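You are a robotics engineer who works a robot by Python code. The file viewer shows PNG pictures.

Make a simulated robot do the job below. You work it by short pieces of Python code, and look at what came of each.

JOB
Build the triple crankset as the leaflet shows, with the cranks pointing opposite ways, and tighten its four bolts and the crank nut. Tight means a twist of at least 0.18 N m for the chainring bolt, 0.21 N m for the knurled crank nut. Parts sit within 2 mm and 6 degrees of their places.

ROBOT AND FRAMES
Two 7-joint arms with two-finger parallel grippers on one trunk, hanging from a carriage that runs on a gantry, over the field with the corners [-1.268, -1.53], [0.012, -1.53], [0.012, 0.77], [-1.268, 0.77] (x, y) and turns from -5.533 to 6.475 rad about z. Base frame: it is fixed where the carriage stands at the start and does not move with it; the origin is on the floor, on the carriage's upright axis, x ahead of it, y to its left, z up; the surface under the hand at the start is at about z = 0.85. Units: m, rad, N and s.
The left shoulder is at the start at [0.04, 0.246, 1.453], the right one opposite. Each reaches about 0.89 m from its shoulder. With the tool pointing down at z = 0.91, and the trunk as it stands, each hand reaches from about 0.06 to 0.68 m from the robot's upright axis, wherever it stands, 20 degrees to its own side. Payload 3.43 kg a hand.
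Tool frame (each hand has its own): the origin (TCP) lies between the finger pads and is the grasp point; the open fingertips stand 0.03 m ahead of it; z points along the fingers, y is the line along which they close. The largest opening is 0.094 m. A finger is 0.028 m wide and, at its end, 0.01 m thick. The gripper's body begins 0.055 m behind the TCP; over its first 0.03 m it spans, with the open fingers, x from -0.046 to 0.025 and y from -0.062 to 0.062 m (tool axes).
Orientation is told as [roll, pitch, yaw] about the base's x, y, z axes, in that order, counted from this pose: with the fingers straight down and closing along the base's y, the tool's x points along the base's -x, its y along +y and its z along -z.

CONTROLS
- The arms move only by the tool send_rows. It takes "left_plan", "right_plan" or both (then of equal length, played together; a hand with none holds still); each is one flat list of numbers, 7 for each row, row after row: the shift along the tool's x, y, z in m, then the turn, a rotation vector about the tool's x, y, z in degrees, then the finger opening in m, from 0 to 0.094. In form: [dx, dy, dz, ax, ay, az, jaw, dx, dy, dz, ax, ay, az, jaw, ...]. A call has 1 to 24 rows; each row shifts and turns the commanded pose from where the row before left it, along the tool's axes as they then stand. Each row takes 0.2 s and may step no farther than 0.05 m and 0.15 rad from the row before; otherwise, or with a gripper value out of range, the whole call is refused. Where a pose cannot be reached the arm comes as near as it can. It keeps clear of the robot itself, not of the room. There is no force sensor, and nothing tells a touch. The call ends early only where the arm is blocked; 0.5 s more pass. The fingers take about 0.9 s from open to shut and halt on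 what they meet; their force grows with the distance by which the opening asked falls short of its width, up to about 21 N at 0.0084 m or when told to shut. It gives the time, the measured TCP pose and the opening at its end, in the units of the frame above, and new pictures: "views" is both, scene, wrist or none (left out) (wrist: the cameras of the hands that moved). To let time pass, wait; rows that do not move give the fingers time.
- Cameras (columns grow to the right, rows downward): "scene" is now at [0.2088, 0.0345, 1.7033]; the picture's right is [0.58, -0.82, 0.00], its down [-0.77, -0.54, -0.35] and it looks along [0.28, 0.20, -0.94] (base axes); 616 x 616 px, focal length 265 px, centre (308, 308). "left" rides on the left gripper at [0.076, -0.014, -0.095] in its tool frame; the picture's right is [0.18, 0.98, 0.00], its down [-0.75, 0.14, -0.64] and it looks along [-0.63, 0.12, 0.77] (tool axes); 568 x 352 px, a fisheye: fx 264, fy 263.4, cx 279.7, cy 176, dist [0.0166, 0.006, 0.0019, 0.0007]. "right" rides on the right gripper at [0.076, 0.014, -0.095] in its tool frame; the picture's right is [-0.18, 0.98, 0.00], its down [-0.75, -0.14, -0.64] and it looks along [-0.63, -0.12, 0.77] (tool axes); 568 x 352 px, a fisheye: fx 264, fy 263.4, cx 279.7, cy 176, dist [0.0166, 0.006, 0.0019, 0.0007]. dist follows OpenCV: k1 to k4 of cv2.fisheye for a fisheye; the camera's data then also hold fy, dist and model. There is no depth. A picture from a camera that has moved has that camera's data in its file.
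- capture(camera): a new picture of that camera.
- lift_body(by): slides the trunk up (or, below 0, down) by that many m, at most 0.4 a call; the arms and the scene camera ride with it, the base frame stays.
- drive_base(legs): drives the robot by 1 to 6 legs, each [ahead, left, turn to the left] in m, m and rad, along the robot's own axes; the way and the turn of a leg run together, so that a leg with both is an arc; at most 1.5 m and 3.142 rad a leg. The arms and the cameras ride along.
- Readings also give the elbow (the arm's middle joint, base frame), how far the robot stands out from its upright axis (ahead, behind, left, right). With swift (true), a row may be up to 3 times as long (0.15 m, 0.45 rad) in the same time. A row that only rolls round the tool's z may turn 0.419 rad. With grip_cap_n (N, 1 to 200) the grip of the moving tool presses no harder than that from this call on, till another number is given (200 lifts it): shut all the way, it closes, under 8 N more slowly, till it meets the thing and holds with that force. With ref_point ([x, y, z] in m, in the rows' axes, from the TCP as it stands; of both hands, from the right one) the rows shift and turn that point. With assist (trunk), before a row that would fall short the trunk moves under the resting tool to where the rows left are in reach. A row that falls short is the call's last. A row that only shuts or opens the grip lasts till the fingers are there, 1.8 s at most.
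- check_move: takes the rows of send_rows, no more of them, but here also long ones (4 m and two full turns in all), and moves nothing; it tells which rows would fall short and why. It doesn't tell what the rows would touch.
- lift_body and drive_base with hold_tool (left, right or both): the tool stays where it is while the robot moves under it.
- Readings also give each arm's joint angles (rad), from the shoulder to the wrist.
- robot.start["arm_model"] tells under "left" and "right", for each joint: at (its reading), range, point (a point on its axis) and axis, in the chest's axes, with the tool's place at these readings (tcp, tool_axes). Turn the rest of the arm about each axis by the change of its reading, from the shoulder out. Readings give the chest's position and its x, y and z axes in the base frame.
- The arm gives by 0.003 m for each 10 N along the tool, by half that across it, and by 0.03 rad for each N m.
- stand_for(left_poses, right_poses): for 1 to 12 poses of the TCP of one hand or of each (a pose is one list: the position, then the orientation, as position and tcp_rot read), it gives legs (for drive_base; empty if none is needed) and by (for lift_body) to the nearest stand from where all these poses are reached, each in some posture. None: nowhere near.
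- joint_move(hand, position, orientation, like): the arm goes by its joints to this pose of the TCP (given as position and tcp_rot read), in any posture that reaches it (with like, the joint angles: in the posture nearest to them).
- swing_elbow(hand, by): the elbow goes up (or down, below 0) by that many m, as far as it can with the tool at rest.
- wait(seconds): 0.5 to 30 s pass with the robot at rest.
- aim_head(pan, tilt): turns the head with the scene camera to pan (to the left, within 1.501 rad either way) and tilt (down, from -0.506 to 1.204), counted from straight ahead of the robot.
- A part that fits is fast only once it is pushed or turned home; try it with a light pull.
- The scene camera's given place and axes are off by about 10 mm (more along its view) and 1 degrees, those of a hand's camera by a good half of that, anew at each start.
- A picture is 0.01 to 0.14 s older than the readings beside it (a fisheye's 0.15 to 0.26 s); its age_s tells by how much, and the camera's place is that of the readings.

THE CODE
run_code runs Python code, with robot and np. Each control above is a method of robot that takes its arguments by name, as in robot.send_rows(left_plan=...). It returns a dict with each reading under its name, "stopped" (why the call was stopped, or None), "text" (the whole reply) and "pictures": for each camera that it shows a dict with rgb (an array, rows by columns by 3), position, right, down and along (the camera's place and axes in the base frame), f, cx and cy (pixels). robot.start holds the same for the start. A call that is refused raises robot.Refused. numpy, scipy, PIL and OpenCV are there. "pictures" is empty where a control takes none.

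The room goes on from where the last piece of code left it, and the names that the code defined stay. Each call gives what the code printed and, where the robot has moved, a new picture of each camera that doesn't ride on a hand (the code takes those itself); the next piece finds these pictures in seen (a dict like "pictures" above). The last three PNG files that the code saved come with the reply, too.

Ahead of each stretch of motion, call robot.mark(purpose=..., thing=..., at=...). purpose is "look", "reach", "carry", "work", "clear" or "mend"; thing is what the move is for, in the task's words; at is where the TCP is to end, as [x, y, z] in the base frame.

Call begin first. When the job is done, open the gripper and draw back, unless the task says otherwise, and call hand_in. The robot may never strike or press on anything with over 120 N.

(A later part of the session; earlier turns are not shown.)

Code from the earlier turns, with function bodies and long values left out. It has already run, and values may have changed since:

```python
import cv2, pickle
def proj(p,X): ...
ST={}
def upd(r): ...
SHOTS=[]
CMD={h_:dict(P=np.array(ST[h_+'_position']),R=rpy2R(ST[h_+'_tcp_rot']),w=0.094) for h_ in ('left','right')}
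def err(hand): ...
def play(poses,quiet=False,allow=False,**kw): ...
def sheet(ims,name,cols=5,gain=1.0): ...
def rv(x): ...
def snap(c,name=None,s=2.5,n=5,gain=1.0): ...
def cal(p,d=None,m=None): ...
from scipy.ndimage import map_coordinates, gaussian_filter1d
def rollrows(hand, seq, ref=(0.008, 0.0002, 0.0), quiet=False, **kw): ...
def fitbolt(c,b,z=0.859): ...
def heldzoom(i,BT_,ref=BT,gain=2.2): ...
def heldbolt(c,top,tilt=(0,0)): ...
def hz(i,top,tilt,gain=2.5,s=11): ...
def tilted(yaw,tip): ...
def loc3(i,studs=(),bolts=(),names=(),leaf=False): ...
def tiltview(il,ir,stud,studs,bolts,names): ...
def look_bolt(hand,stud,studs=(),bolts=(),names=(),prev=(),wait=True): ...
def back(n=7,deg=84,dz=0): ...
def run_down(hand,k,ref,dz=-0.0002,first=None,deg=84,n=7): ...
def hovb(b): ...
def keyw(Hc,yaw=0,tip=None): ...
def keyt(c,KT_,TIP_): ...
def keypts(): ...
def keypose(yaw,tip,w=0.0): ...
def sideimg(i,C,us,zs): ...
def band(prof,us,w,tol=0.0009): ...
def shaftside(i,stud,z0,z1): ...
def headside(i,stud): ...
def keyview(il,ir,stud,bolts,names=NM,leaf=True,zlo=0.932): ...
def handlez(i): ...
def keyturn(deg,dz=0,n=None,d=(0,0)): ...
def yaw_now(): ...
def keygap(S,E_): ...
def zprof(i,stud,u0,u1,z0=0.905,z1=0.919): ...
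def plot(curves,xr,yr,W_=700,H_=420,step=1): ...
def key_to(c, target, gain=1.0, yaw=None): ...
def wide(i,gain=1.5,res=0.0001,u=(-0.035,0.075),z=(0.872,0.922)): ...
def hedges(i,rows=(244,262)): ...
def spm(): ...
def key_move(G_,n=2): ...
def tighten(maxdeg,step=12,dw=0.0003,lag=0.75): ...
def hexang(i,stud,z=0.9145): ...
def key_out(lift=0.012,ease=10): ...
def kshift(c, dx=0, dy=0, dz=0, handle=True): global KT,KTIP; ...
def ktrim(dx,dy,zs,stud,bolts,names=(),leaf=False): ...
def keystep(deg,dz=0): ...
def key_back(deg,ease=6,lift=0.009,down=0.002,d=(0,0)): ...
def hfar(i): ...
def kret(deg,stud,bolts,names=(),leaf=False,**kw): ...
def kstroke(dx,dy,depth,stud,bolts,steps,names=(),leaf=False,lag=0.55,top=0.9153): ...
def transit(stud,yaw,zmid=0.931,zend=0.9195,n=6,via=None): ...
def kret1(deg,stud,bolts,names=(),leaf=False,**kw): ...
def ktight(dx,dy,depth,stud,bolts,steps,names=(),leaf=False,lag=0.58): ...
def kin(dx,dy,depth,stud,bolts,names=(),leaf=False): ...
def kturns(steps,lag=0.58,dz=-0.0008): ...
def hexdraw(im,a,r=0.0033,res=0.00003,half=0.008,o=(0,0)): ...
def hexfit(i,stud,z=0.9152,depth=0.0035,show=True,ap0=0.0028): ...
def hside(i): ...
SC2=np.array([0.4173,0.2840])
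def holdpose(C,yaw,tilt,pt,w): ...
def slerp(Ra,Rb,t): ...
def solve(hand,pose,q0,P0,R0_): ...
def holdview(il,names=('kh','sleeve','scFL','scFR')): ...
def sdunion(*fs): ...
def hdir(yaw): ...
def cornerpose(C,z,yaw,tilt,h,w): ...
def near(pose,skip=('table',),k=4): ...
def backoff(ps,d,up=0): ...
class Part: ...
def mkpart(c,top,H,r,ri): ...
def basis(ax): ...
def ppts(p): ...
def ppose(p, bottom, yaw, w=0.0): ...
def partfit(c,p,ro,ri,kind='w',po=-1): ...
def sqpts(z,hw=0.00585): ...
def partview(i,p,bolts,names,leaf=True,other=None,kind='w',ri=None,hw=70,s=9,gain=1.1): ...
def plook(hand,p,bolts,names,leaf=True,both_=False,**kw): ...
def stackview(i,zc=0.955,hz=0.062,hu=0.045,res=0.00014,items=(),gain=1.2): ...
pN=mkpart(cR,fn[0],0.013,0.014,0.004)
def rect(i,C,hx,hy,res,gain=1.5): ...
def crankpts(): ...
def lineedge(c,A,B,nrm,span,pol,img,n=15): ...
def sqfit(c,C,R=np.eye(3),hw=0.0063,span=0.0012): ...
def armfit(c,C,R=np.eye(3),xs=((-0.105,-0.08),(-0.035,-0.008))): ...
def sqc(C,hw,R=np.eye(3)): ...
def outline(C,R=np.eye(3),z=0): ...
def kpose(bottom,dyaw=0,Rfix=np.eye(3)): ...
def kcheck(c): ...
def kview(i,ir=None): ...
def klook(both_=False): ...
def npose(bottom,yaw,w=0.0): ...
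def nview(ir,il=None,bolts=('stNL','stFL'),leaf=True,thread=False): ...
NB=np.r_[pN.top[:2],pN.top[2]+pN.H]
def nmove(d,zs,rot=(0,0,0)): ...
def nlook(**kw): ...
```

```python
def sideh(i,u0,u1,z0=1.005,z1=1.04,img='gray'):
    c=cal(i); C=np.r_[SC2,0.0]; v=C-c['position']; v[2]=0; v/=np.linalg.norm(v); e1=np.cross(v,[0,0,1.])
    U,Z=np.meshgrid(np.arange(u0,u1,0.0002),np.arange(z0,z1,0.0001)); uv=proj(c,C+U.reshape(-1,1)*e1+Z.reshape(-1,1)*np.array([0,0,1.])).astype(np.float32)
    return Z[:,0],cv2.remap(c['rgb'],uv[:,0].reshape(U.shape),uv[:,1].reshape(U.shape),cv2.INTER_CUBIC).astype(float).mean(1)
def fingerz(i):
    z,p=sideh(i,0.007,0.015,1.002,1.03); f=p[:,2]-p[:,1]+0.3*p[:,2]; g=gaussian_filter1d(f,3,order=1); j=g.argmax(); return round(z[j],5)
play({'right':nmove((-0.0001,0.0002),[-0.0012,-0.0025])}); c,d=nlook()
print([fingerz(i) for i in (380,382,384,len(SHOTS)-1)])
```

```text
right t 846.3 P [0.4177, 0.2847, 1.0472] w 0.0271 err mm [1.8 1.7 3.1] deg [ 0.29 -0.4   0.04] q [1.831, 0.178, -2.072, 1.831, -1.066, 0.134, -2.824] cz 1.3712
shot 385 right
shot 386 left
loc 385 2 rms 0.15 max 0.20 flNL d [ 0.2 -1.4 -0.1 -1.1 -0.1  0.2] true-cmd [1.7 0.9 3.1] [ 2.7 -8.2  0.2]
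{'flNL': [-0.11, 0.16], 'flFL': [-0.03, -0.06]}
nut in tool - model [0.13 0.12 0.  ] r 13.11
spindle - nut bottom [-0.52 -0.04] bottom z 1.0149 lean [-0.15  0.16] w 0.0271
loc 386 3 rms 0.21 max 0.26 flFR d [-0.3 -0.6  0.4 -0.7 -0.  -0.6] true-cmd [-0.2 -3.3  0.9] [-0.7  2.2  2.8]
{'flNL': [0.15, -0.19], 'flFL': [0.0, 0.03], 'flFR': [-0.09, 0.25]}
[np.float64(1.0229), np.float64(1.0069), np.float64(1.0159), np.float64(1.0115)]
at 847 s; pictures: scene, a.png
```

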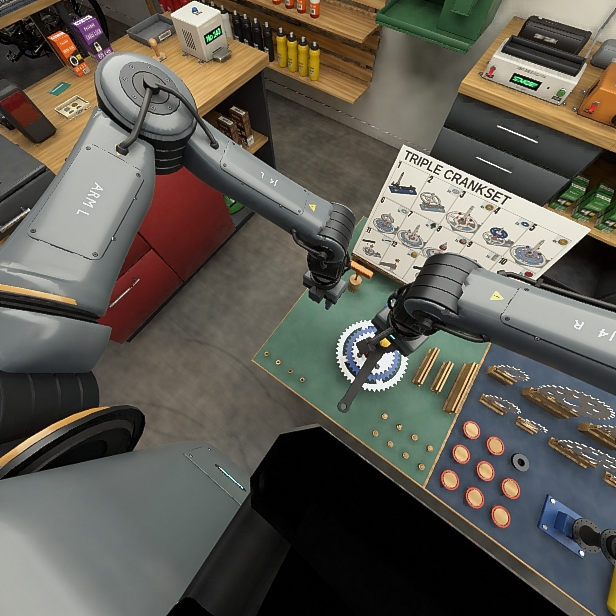

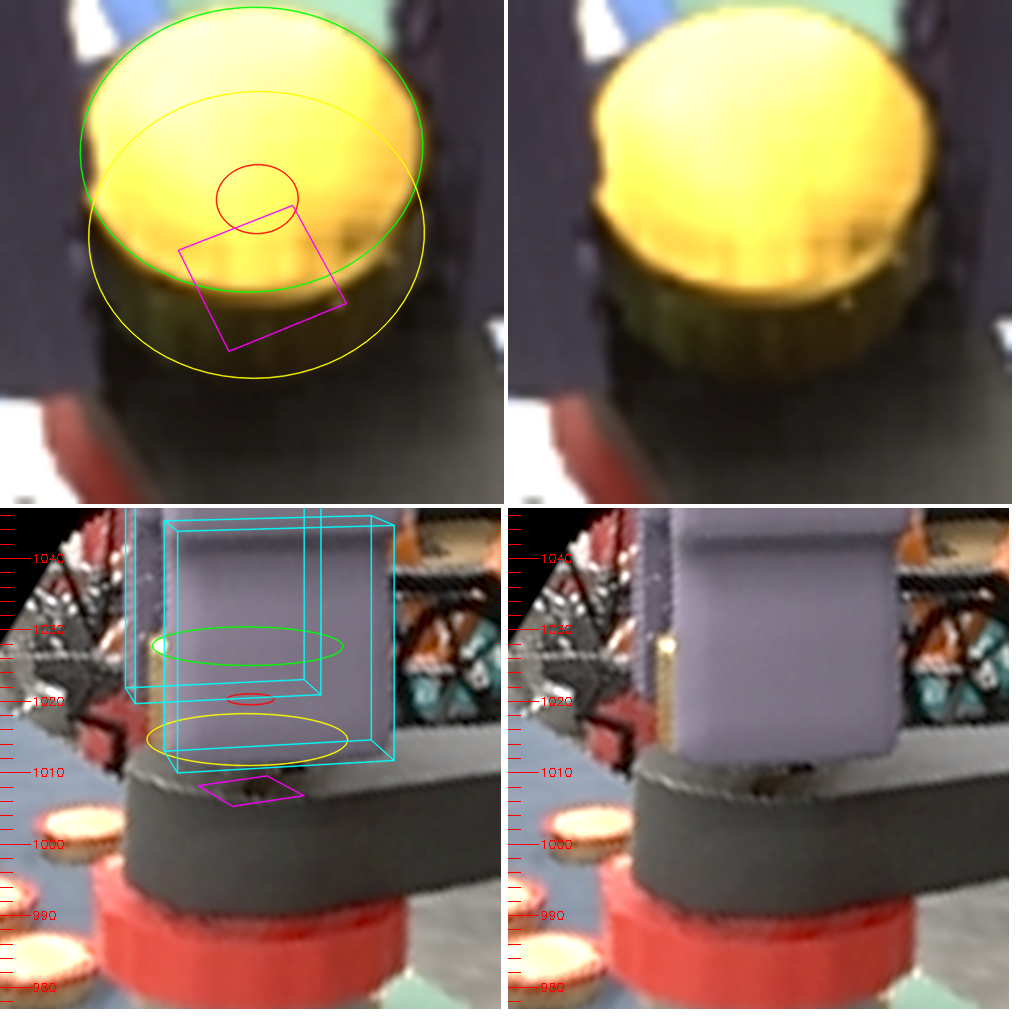

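```python
import inspect
robot.mark(purpose='work',thing='knurled crank nut',at=[0.4177,0.2847,1.043])
play({'right':nmove((0,0),[-0.0008,-0.0015])})
upd(robot.wait(seconds=0.5)); print(err('right'),ST['right_position'])
a=snap('right'); b=snap('left'); nview(a['id'],b['id'])
```

```text
right t 847.4 P [0.4177, 0.2847, 1.0472] w 0.0271 err mm [1.8 1.7 4.6] deg [ 0.24 -0.39  0.05] q [1.829, 0.176, -2.072, 1.829, -1.068, 0.136, -2.824] cz 1.3713
(array([1.8321, 1.823 , 4.5673]), array([ 0.2383, -0.3901,  0.0451])) [0.4177, 0.2848, 1.0472]
shot 387 right
shot 388 left
loc 387 2 rms 0.15 max 0.17 flFL d [ 0.3 -1.5 -0.1 -1.2 -0.1 -0.1] true-cmd [1.8 0.8 4.6] [ 1.9 -6.7 -0.1]
{'flNL': [-0.0, 0.13], 'flFL': [-0.16, -0.05]}
nut in tool - model [0.09 0.13 0.  ] r 13.11
spindle - nut bottom [-0.54  0.04] bottom z 1.0149 lean [-0.06  0.21] w 0.0271
loc 388 3 rms 0.20 max 0.25 flFR d [-0.3 -0.6  0.4 -0.7 -0.1 -0.6] true-cmd [-0.1 -3.4  0.7] [-0.7  2.2  2.8]
{'flNL': [0.1, -0.2], 'flFL': [0.06, 0.06], 'flFR': [-0.12, 0.22]}
at 848 s; pictures: scene, a.png
```

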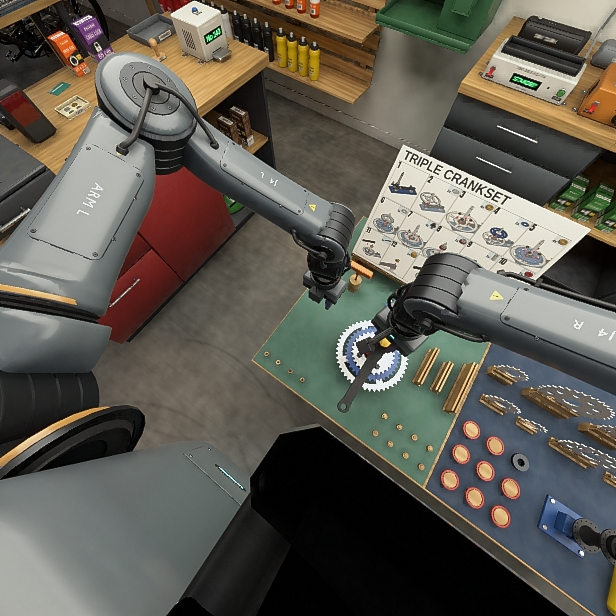

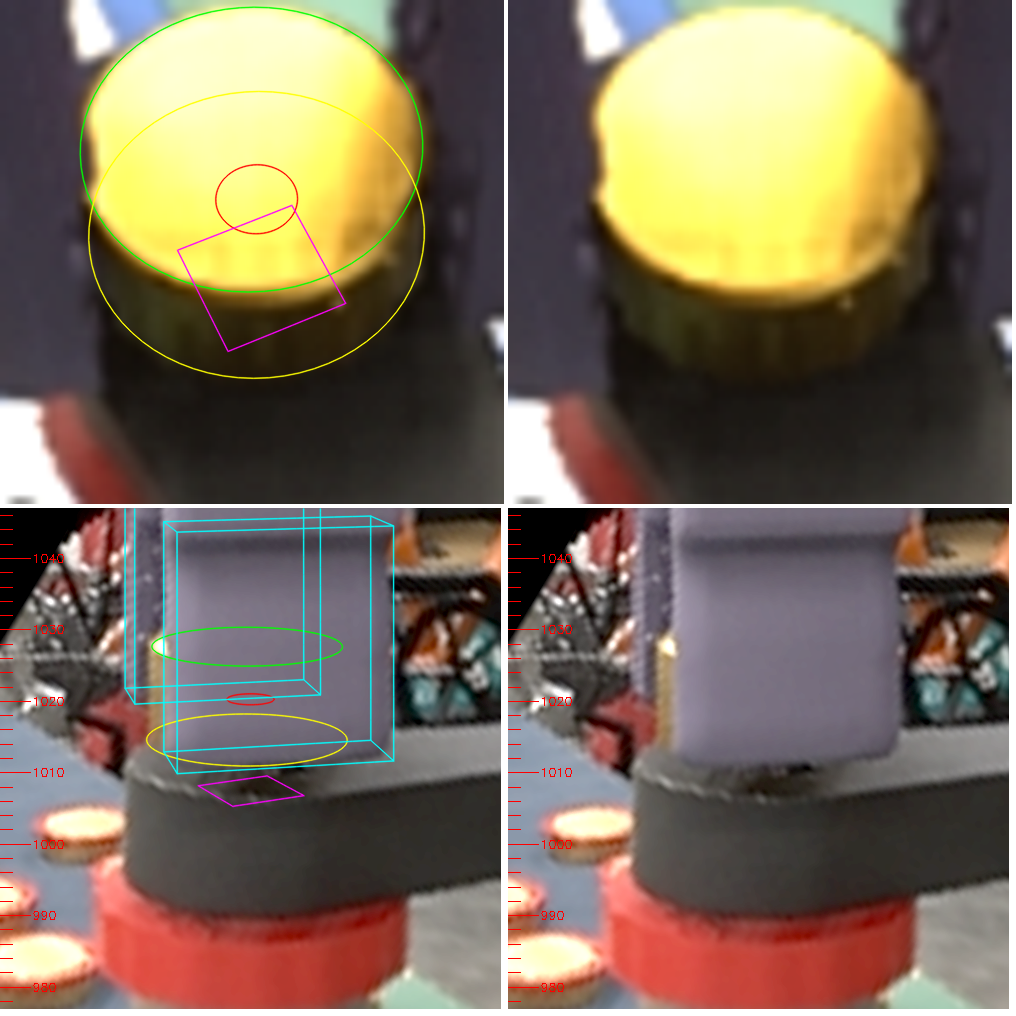

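```python
NREF=(-0.0001,0.0002,0.0)
seq=[(23.5,0.0,(0,0,-0.00013 if i%2 else 0)) for i in range(7)]
rollrows('right',seq,ref=NREF)
upd(robot.wait(seconds=0.5)); print(err('right'),ST['right_position'],ST['right_width'])
a=snap('right','b.png',2); b=snap('left')
loc3(b['id'],[],['stNL','stFL','stFR'],(),False)
sheet([stackview(b['id'],1.008,0.03,0.045,0.0001,gain=1.8)],'a.png',1)
```

```text
right t 849.7 P [0.4171, 0.2863, 1.045] w 0.0271 err mm [1.  3.  2.8] deg [ 0.17 -0.4   0.28] q [1.703, 0.23, -1.908, 1.808, -1.244, 0.054, -0.016] cz 1.3682
(array([0.9855, 2.9548, 2.7594]), array([ 0.114 , -0.4007, -0.1798])) [0.4171, 0.2863, 1.045] 0.0271
shot 389 right
shot 390 left
loc 390 3 rms 0.17 max 0.23 flNL d [-0.4 -0.6  0.3 -0.7 -0.  -0.5] true-cmd [-0.4 -3.7  0.7] [-0.7  2.3  2.9]
{'flNL': [0.13, -0.18], 'flFL': [0.0, 0.07], 'flFR': [-0.07, 0.16]}
at 850 s; pictures: scene, b.png, a.png
```

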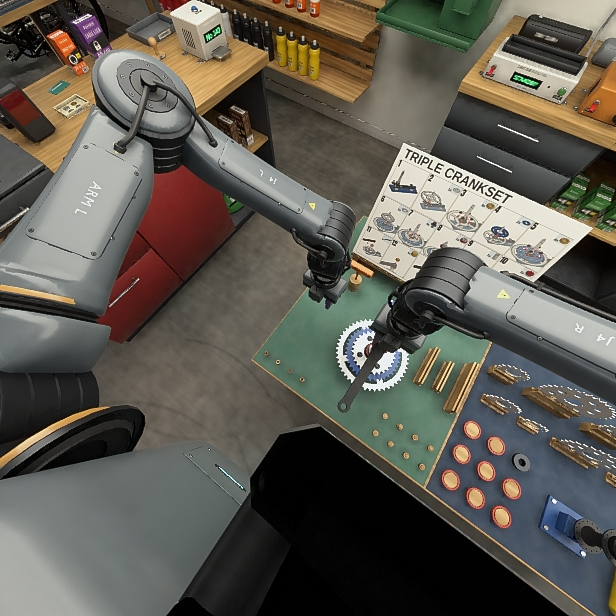

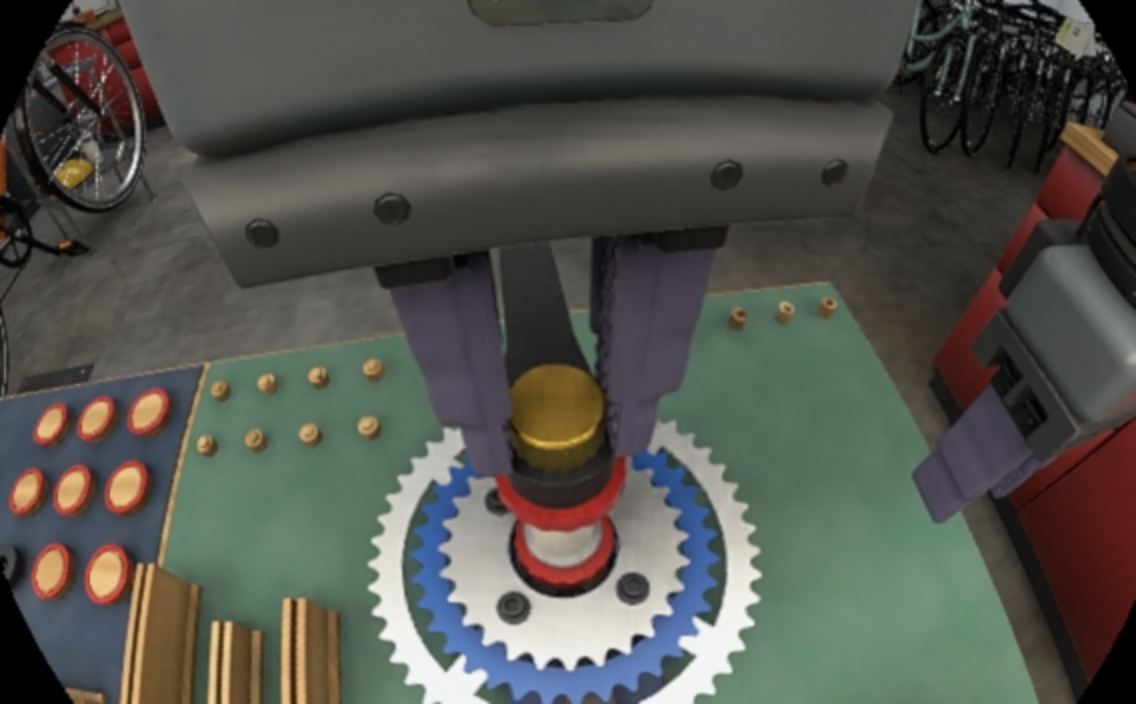

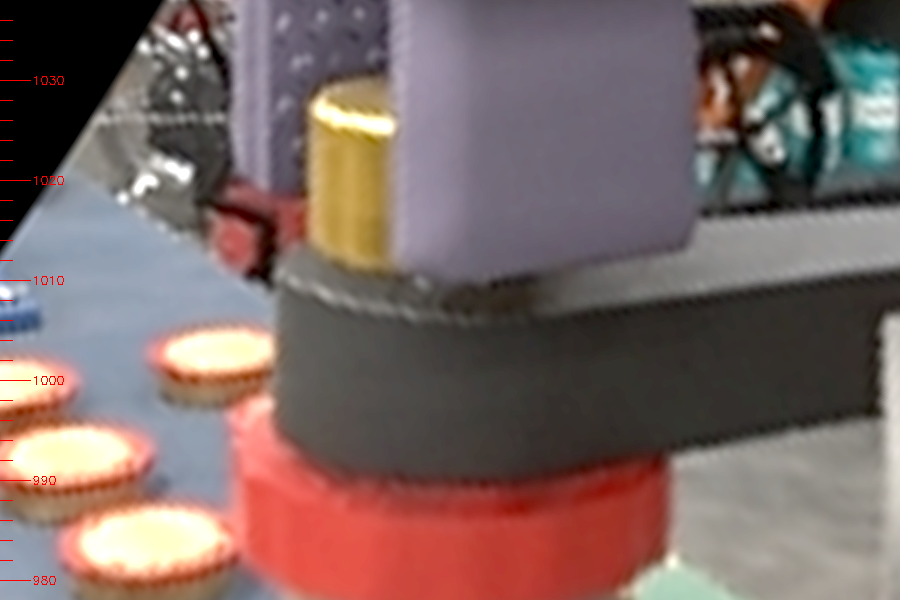

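```python
try:
    nview(389,390,bolts=('stFL','stFR'),leaf=False)
except Exception as e:
    print(e)
```

```text
loc 389 2 rms 0.16 max 0.17 flFR d [-0.6 -1.7  0.2 -1.3  0.4 -0. ] true-cmd [0.6 1.1 4.1] [-0.2 -7.  -2.3]
{'flFL': [0.07, 0.13], 'flFR': [0.15, -0.09]}
nut in tool - model [0.45 0.47 0.  ] r 13.63
spindle - nut bottom [ 0.7  -0.22] bottom z 1.0140 lean [ 0.15 -0.17] w 0.0271
loc 390 3 rms 0.17 max 0.23 flNL d [-0.4 -0.6  0.3 -0.7 -0.  -0.5] true-cmd [-0.4 -3.7  0.7] [-0.7  2.3  2.9]
{'flNL': [0.13, -0.18], 'flFL': [0.0, 0.07], 'flFR': [-0.07, 0.16]}
at 850 s; pictures: a.png
```

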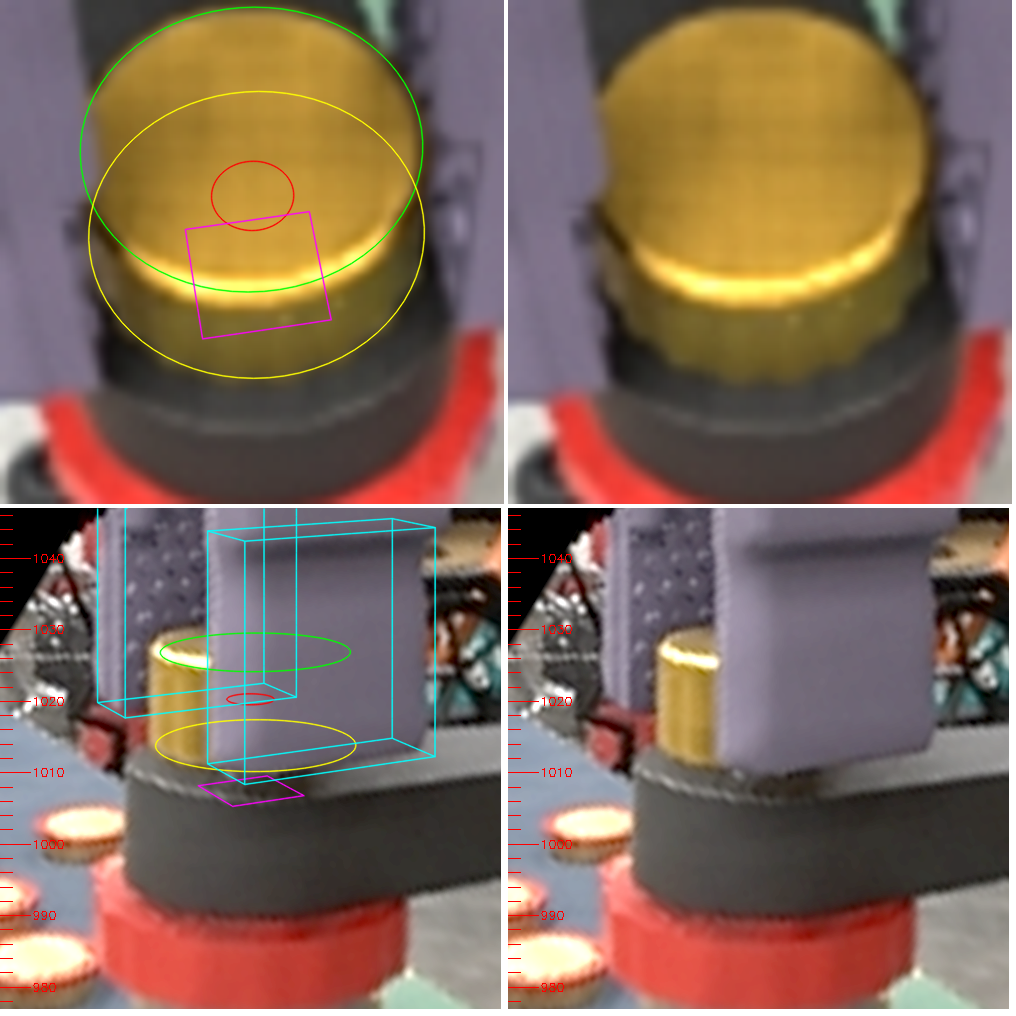

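```python
seq=[(23.5,0.0,(0,0,-0.00016 if i%2 else 0)) for i in range(7)]
rollrows('right',seq,ref=NREF)
upd(robot.wait(seconds=0.5)); print(err('right'),ST['right_position'],ST['right_width'])
a=snap('right','b.png',2); b=snap('left')
try:
    nview(a['id'],b['id'],bolts=('stNL','stFL'),leaf=True)
except Exception as e:
    print(e)
```

```text
right t 852.2 P [0.4182, 0.2848, 1.0445] w 0.0271 err mm [2.2 1.9 2.7] deg [ 0.   -0.42  0.16] q [1.649, 0.239, -1.866, 1.789, -1.286, 0.017, 2.833] cz 1.3762
(array([2.2248, 1.8755, 2.738 ]), array([ 0.167 , -0.3697, -0.1295])) [0.4182, 0.2848, 1.0445] 0.0271
shot 391 right
shot 392 left
loc 391 2 rms 1.82 max 2.57 flFL d [-0.2 -0.4  0.1 -0.3  0.2 -0.4] true-cmd [2.5 1.4 3.2] [ 1.2 -5.3 -2. ]
{'flNL': [0.18, -0.11], 'flFL': [-2.42, 0.84]}
nut in tool - model [0.08 0.07 0.  ] r 13.12
spindle - nut bottom [-1.2  -0.55] bottom z 1.0126 lean [-0.11  0.17] w 0.0271
loc 392 3 rms 0.20 max 0.25 flFR d [-0.3 -0.6  0.4 -0.8  0.  -0.5] true-cmd [-0.4 -3.3  0.8] [-0.7  2.3  2.9]
{'flNL': [0.17, -0.17], 'flFL': [-0.02, 0.02], 'flFR': [-0.07, 0.24]}
at 853 s; pictures: scene, b.png, a.png
```

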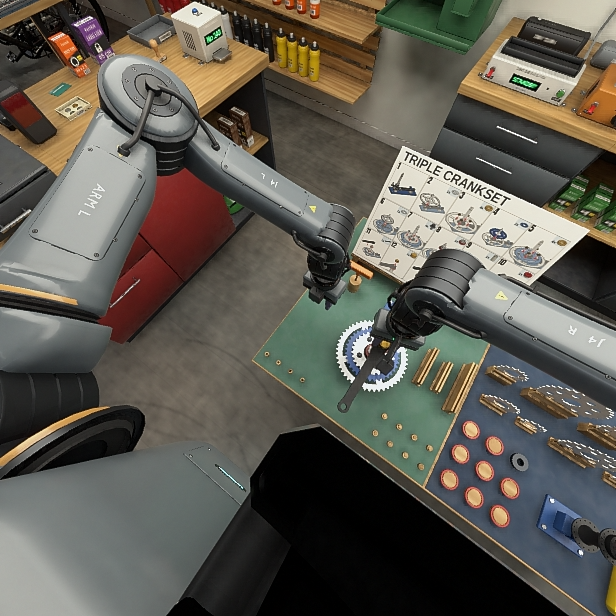

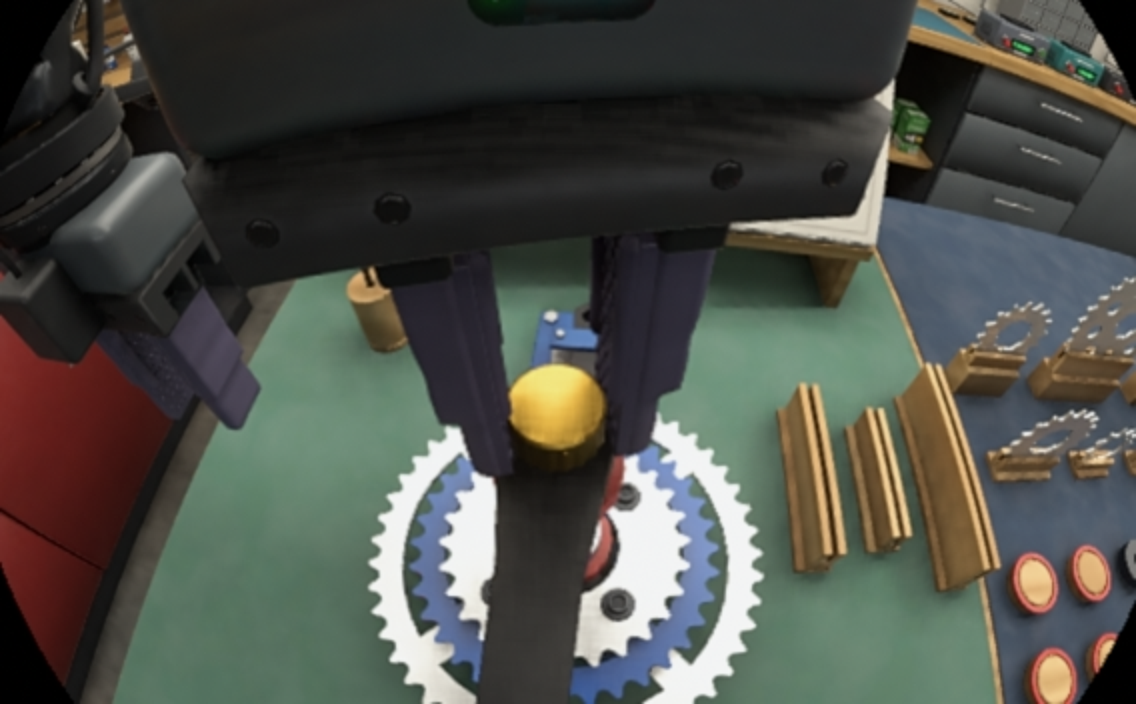

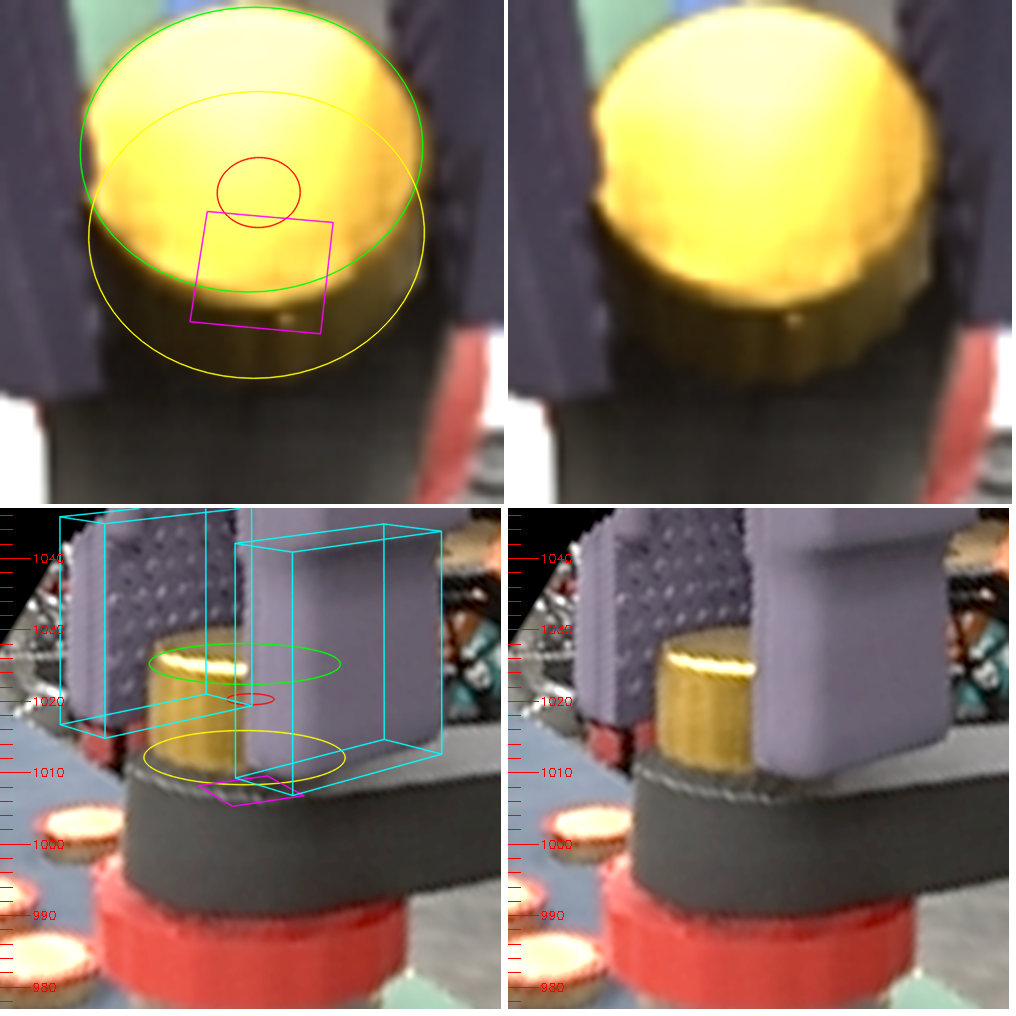

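```python
ims=[]
for i in (388,390,392):
    loc3(i,[],['stNL','stFL','stFR'],(),False)
    im=stackview(i,1.010,0.024,0.022,0.00008,gain=1.8); ims.append(im)
sheet(ims,'a.png',3)
```

```text
loc 388 3 rms 0.20 max 0.25 flFR d [-0.3 -0.6  0.4 -0.7 -0.1 -0.6] true-cmd [-0.1 -3.4  0.7] [-0.7  2.2  2.8]
{'flNL': [0.1, -0.2], 'flFL': [0.06, 0.06], 'flFR': [-0.12, 0.22]}
loc 390 3 rms 0.17 max 0.23 flNL d [-0.4 -0.6  0.3 -0.7 -0.  -0.5] true-cmd [-0.4 -3.7  0.7] [-0.7  2.3  2.9]
{'flNL': [0.13, -0.18], 'flFL': [0.0, 0.07], 'flFR': [-0.07, 0.16]}
loc 392 3 rms 0.20 max 0.25 flFR d [-0.3 -0.6  0.4 -0.8  0.  -0.5] true-cmd [-0.4 -3.3  0.8] [-0.7  2.3  2.9]
{'flNL': [0.17, -0.17], 'flFL': [-0.02, 0.02], 'flFR': [-0.07, 0.24]}
at 853 s; pictures: a.png
```

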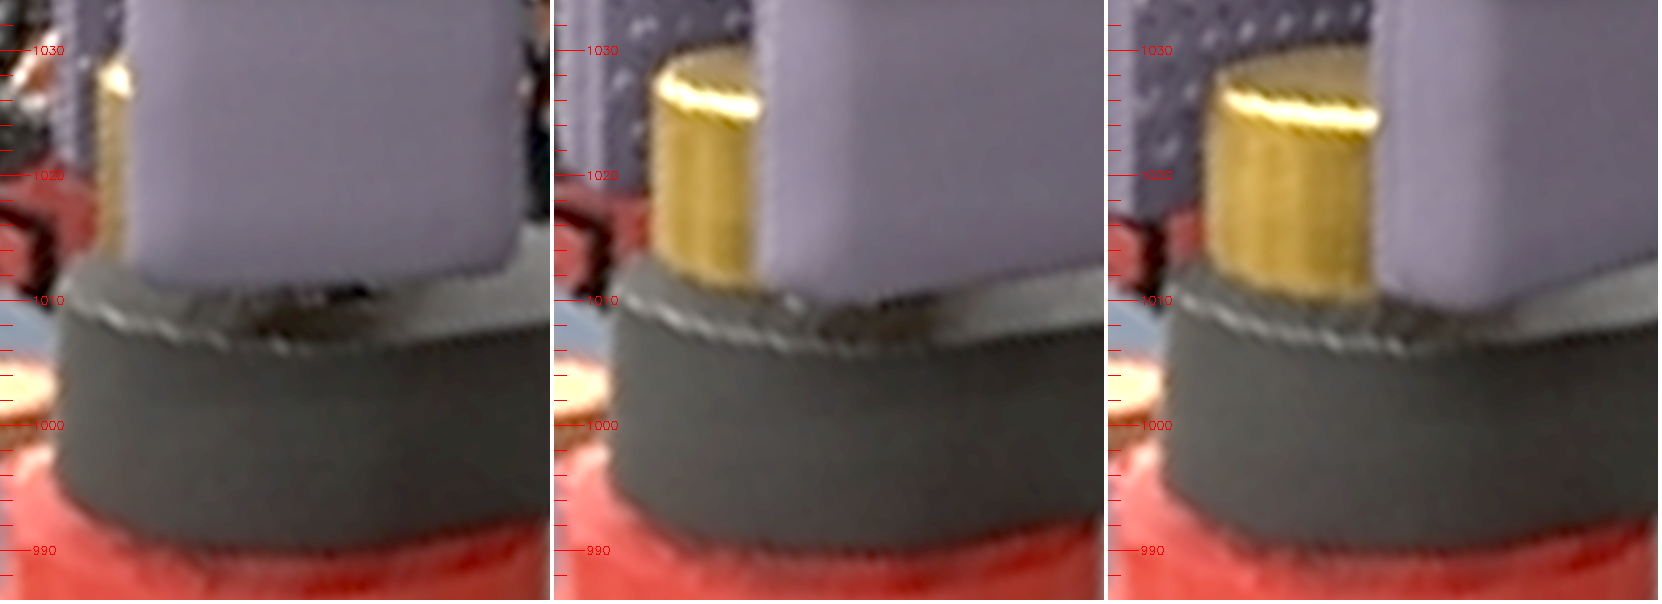

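```python
def nback(n=14,a=23.5,w=0.037):
    rollrows('right',[(0,w)]+[(-a,w)]*n+[(0,0.0)],ref=NREF)
def nfwd(n=14,a=23.5,dz=0.00013):
    rollrows('right',[(a,0.0,(0,0,-dz if i%2 else 0)) for i in range(n)],ref=NREF)
def nside(name='a.png',prev=()):
    b=snap('left'); ims=[]
    for i in list(prev)+[b['id']]:
        loc3(i,[],['stNL','stFL','stFR'],(),False); ims.append(stackview(i,1.010,0.024,0.03,0.00009,gain=1.8))
    sheet(ims,name,len(ims)); return b['id']
def nerr(n=1):
    E=[]
    for k in range(n):
        upd(robot.wait(seconds=0.5)); e,a=err('right'); E.append(np.r_[e,a])
    print('err',np.round(np.array(E),2).tolist(),'P',ST['right_position'],'w',ST['right_width'],'J7',ST['right_joint angles'][6])
nback()
print(ST['right_width'])
if 0.025<ST['right_width']<0.029:
    nfwd()
    nerr(); nside(prev=[392])
```

```text
right t 857.2 P [0.4167, 0.2845, 1.0454] w 0.0272 err mm [0.8 1.5 3.6] deg [ 0.25 -0.33  0.39] q [2.014, 0.051, -2.307, 1.868, -0.778, 0.239, -2.709] cz 1.3709
0.0272
right t 860.5 P [0.4167, 0.2842, 1.0427] w 0.0272 err mm [0.7 1.3 1.8] deg [ 0.18 -0.19  0.39] q [1.689, 0.234, -1.897, 1.801, -1.253, 0.049, 2.847] cz 1.3691
err [[0.72, 1.28, 1.85, 0.17, 0.05, 0.21]] P [0.4167, 0.2842, 1.0427] w 0.0272 J7 2.848
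shot 393 left
loc 392 3 rms 0.20 max 0.25 flFR d [-0.3 -0.6  0.4 -0.8  0.  -0.5] true-cmd [-0.4 -3.3  0.8] [-0.7  2.3  2.9]
{'flNL': [0.17, -0.17], 'flFL': [-0.02, 0.02], 'flFR': [-0.07, 0.24]}
loc 393 3 rms 0.17 max 0.22 flNL d [-0.4 -0.6  0.4 -0.7  0.  -0.5] true-cmd [-0.6 -3.7  0.6] [-0.8  2.4  3. ]
{'flNL': [0.15, -0.17], 'flFL': [-0.01, 0.07], 'flFR': [-0.07, 0.15]}
at 861 s; pictures: scene, a.png
```

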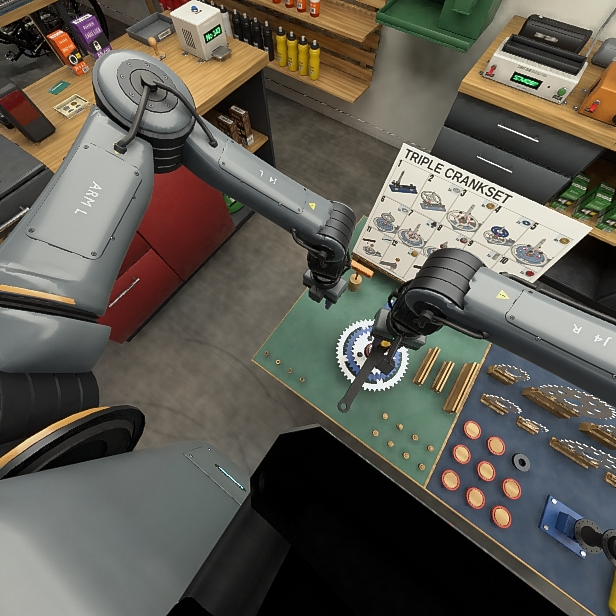

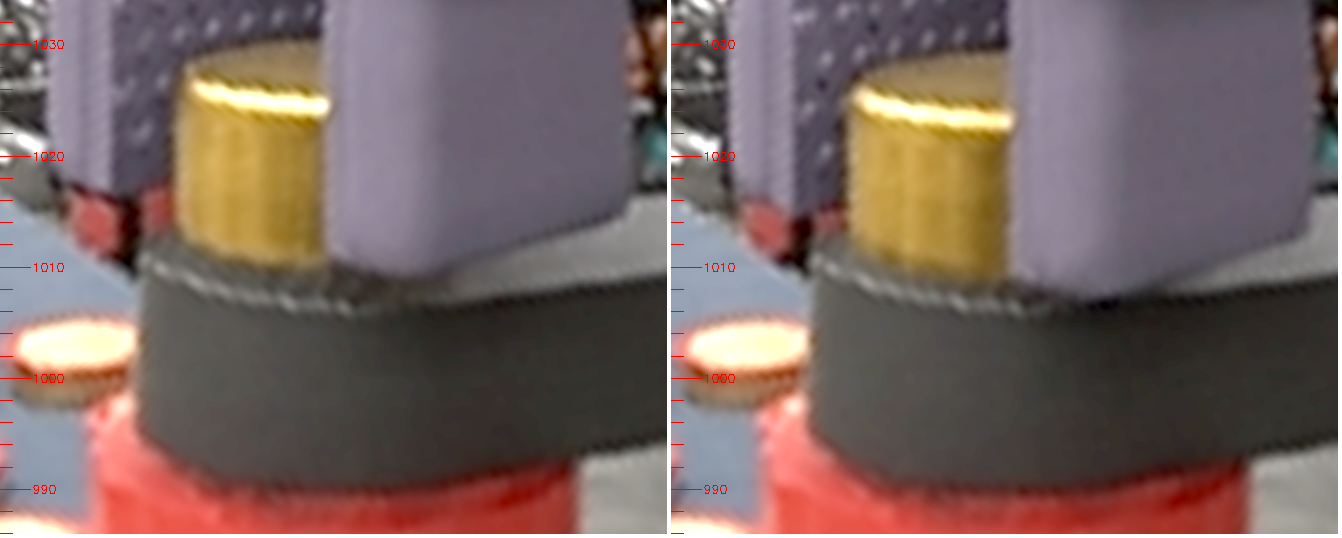

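```python
def nback(n=14,a=23.5,w=0.037,up=0.0):
    k=4
    rollrows('right',[(0,w)]+[(-a,w,(0,0,up/k if i<k else 0)) for i in range(n)]+[(0,0.0)],ref=NREF)
nback(up=0.0012)
if 0.025<ST['right_width']<0.029:
    nfwd(9,dz=0.00019)
    nerr(); nside(prev=[393])
```

```text
right t 865.3 P [0.4169, 0.2833, 1.0446] w 0.0272 err mm [1.  0.3 2.5] deg [ 0.18 -0.38  0.1 ] q [2.032, 0.033, -2.335, 1.866, -0.744, 0.251, -2.691] cz 1.3717
right t 867.6 P [0.4171, 0.285, 1.0438] w 0.027 err mm [0.9 1.8 2.5] deg [ 0.1  -0.52  0.11] q [1.698, 0.227, -1.929, 1.803, -1.222, 0.045, 0.806] cz 1.3758
err [[0.87, 1.79, 2.51, 0.1, -0.52, 0.11]] P [0.4171, 0.285, 1.0438] w 0.027 J7 0.806
shot 394 left
loc 393 3 rms 0.17 max 0.22 flNL d [-0.4 -0.6  0.4 -0.7  0.  -0.5] true-cmd [-0.6 -3.7  0.6] [-0.8  2.4  3. ]
{'flNL': [0.15, -0.17], 'flFL': [-0.01, 0.07], 'flFR': [-0.07, 0.15]}
loc 394 3 rms 0.22 max 0.28 flFR d [-0.3 -0.6  0.3 -0.6 -0.1 -0.6] true-cmd [-0.1 -3.2  0.8] [-0.5  2.2  2.8]
{'flNL': [0.14, -0.22], 'flFL': [0.03, 0.04], 'flFR': [-0.13, 0.25]}
at 868 s; pictures: scene, a.png
```

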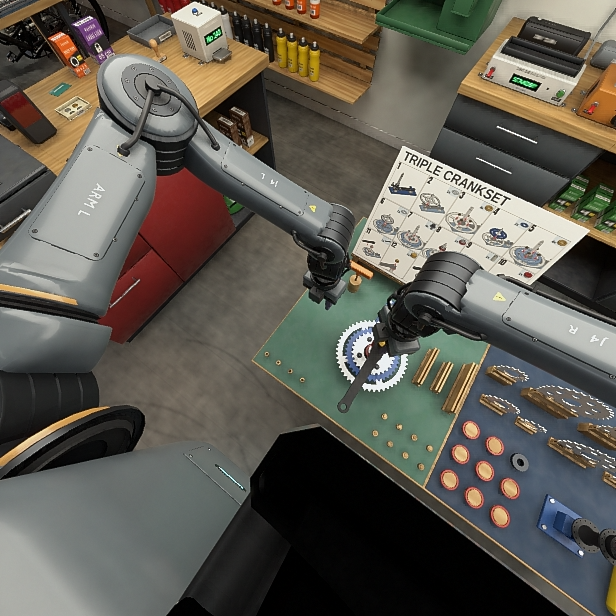

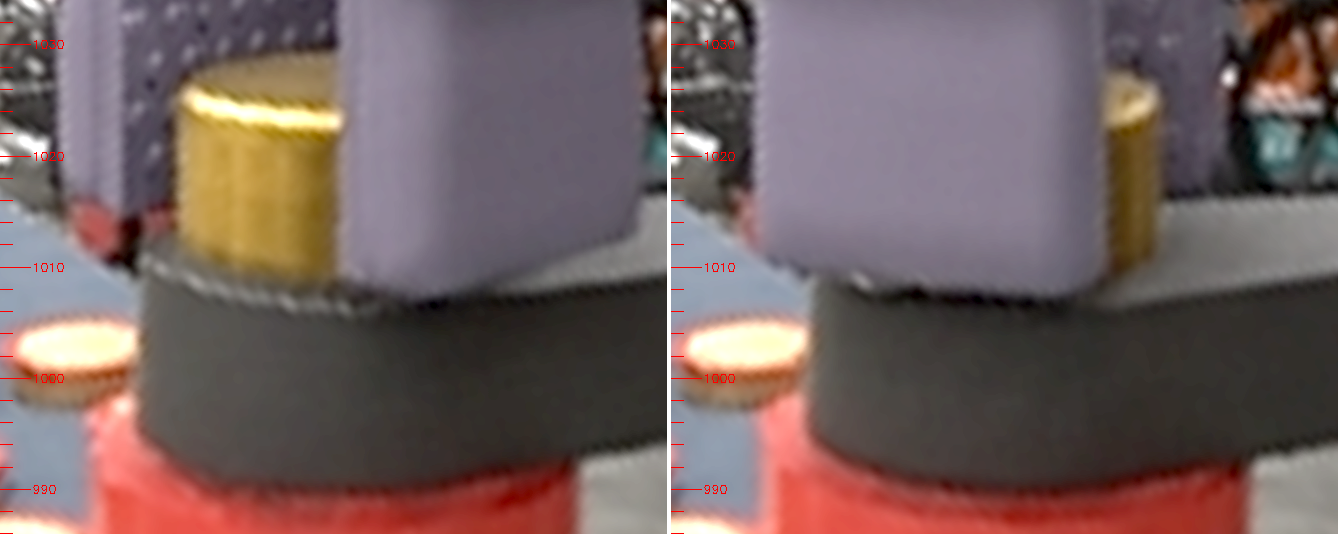

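```python
nfwd(5,dz=0.00022)
nerr(); nside(prev=[393])
```

```text
right t 869.5 P [0.4175, 0.285, 1.0434] w 0.027 err mm [1.5 2.1 2.5] deg [ 0.04 -0.35  0.1 ] q [1.672, 0.236, -1.887, 1.796, -1.265, 0.031, 2.843] cz 1.3713
err [[1.52, 2.08, 2.55, 0.04, -0.35, 0.1]] P [0.4175, 0.285, 1.0434] w 0.027 J7 2.843
shot 395 left
loc 393 3 rms 0.17 max 0.22 flNL d [-0.4 -0.6  0.4 -0.7  0.  -0.5] true-cmd [-0.6 -3.7  0.6] [-0.8  2.4  3. ]
{'flNL': [0.15, -0.17], 'flFL': [-0.01, 0.07], 'flFR': [-0.07, 0.15]}
loc 395 3 rms 0.18 max 0.25 flNL d [-0.4 -0.6  0.4 -0.6  0.1 -0.5] true-cmd [-0.4 -3.5  0.8] [-0.6  2.3  2.9]
{'flNL': [0.18, -0.18], 'flFL': [0.0, 0.08], 'flFR': [-0.1, 0.15]}
at 870 s; pictures: scene, a.png
```

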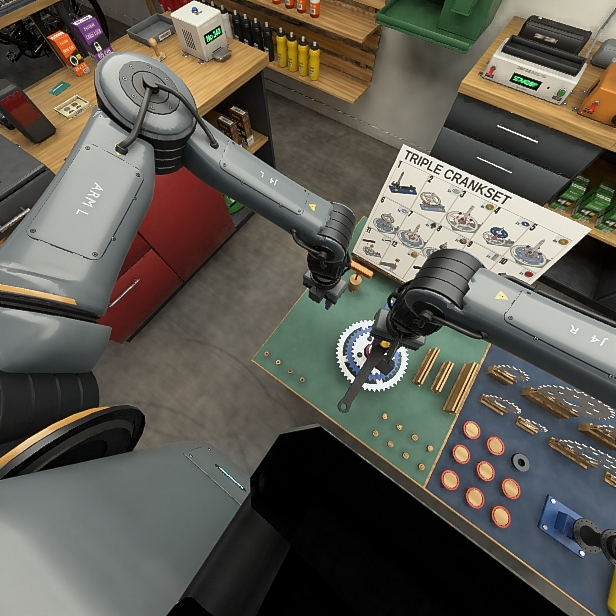

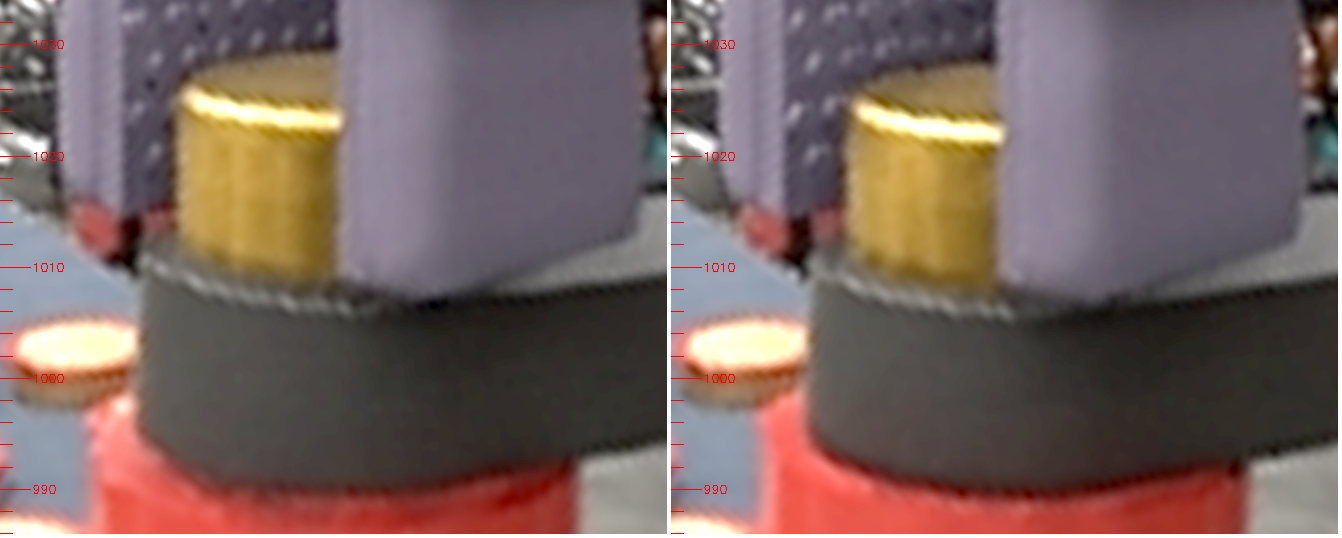

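```python
nback(up=0.0012)
if 0.025<ST['right_width']<0.029:
    nerr()
    nfwd(6,dz=0.00016)
    nerr(); nside(prev=[395])
```

```text
right t 874.5 P [0.4185, 0.2855, 1.0443] w 0.027 err mm [2.6 2.5 2.2] deg [ 0.   -0.39  0.22] q [2.033, 0.033, -2.334, 1.866, -0.745, 0.253, -2.695] cz 1.3713
err [[2.63, 2.52, 2.25, 0.0, -0.39, 0.22]] P [0.4185, 0.2855, 1.0443] w 0.027 J7 -2.695
right t 876.8 P [0.418, 0.2854, 1.0439] w 0.027 err mm [2.  2.  2.3] deg [ 0.24 -0.26  0.04] q [1.763, 0.204, -1.998, 1.813, -1.148, 0.094, -0.398] cz 1.3722
err [[1.97, 2.03, 2.33, 0.17, -0.1, -0.25]] P [0.418, 0.2854, 1.0439] w 0.027 J7 -0.396
shot 396 left
loc 395 3 rms 0.18 max 0.25 flNL d [-0.4 -0.6  0.4 -0.6  0.1 -0.5] true-cmd [-0.4 -3.5  0.8] [-0.6  2.3  2.9]
{'flNL': [0.18, -0.18], 'flFL': [0.0, 0.08], 'flFR': [-0.1, 0.15]}
loc 396 3 rms 0.20 max 0.30 flNL d [-0.4 -0.6  0.4 -0.7  0.1 -0.4] true-cmd [-0.7 -3.6  0.6] [-0.8  2.5  3. ]
{'flNL': [0.24, -0.18], 'flFL': [-0.05, 0.05], 'flFR': [-0.07, 0.16]}
at 877 s; pictures: scene, a.png
```

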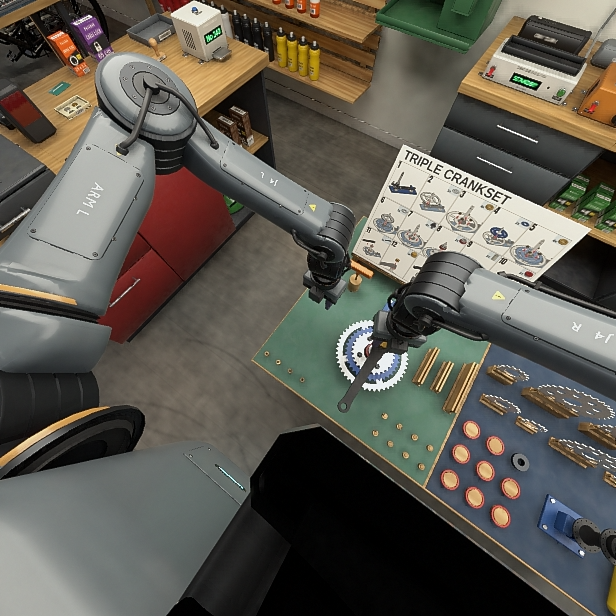

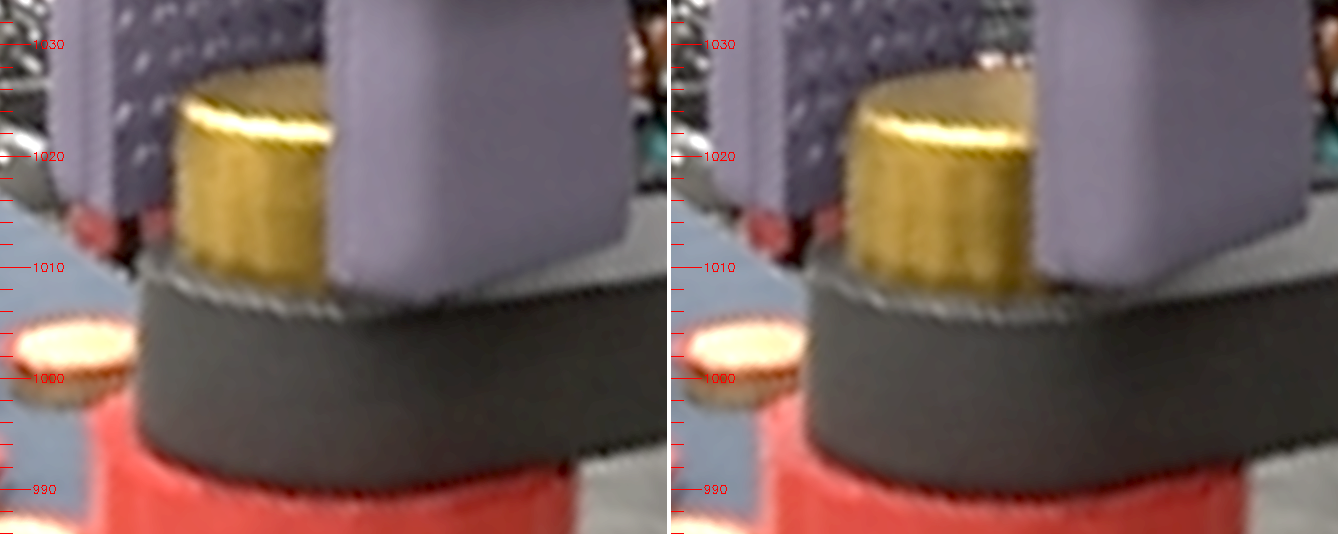

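```python
nfwd(4,dz=0.00016)
nerr(); nside(prev=[396])
```

```text
right t 878.5 P [0.4166, 0.2851, 1.0429] w 0.027 err mm [0.4 2.  1.7] deg [ 0.31 -0.43  0.24] q [1.705, 0.229, -1.932, 1.805, -1.215, 0.052, 1.213] cz 1.3743
err [[0.36, 1.98, 1.65, 0.31, -0.43, 0.24]] P [0.4166, 0.2851, 1.0429] w 0.027 J7 1.213
shot 397 left
loc 396 3 rms 0.20 max 0.30 flNL d [-0.4 -0.6  0.4 -0.7  0.1 -0.4] true-cmd [-0.7 -3.6  0.6] [-0.8  2.5  3. ]
{'flNL': [0.24, -0.18], 'flFL': [-0.05, 0.05], 'flFR': [-0.07, 0.16]}
loc 397 3 rms 0.15 max 0.20 flNL d [-0.4 -0.5  0.4 -0.7 -0.1 -0.5] true-cmd [-0.5 -3.1  0.8] [-0.6  2.3  2.9]
{'flNL': [0.09, -0.18], 'flFL': [-0.01, 0.1], 'flFR': [-0.02, 0.12]}
at 879 s; pictures: scene, a.png
```

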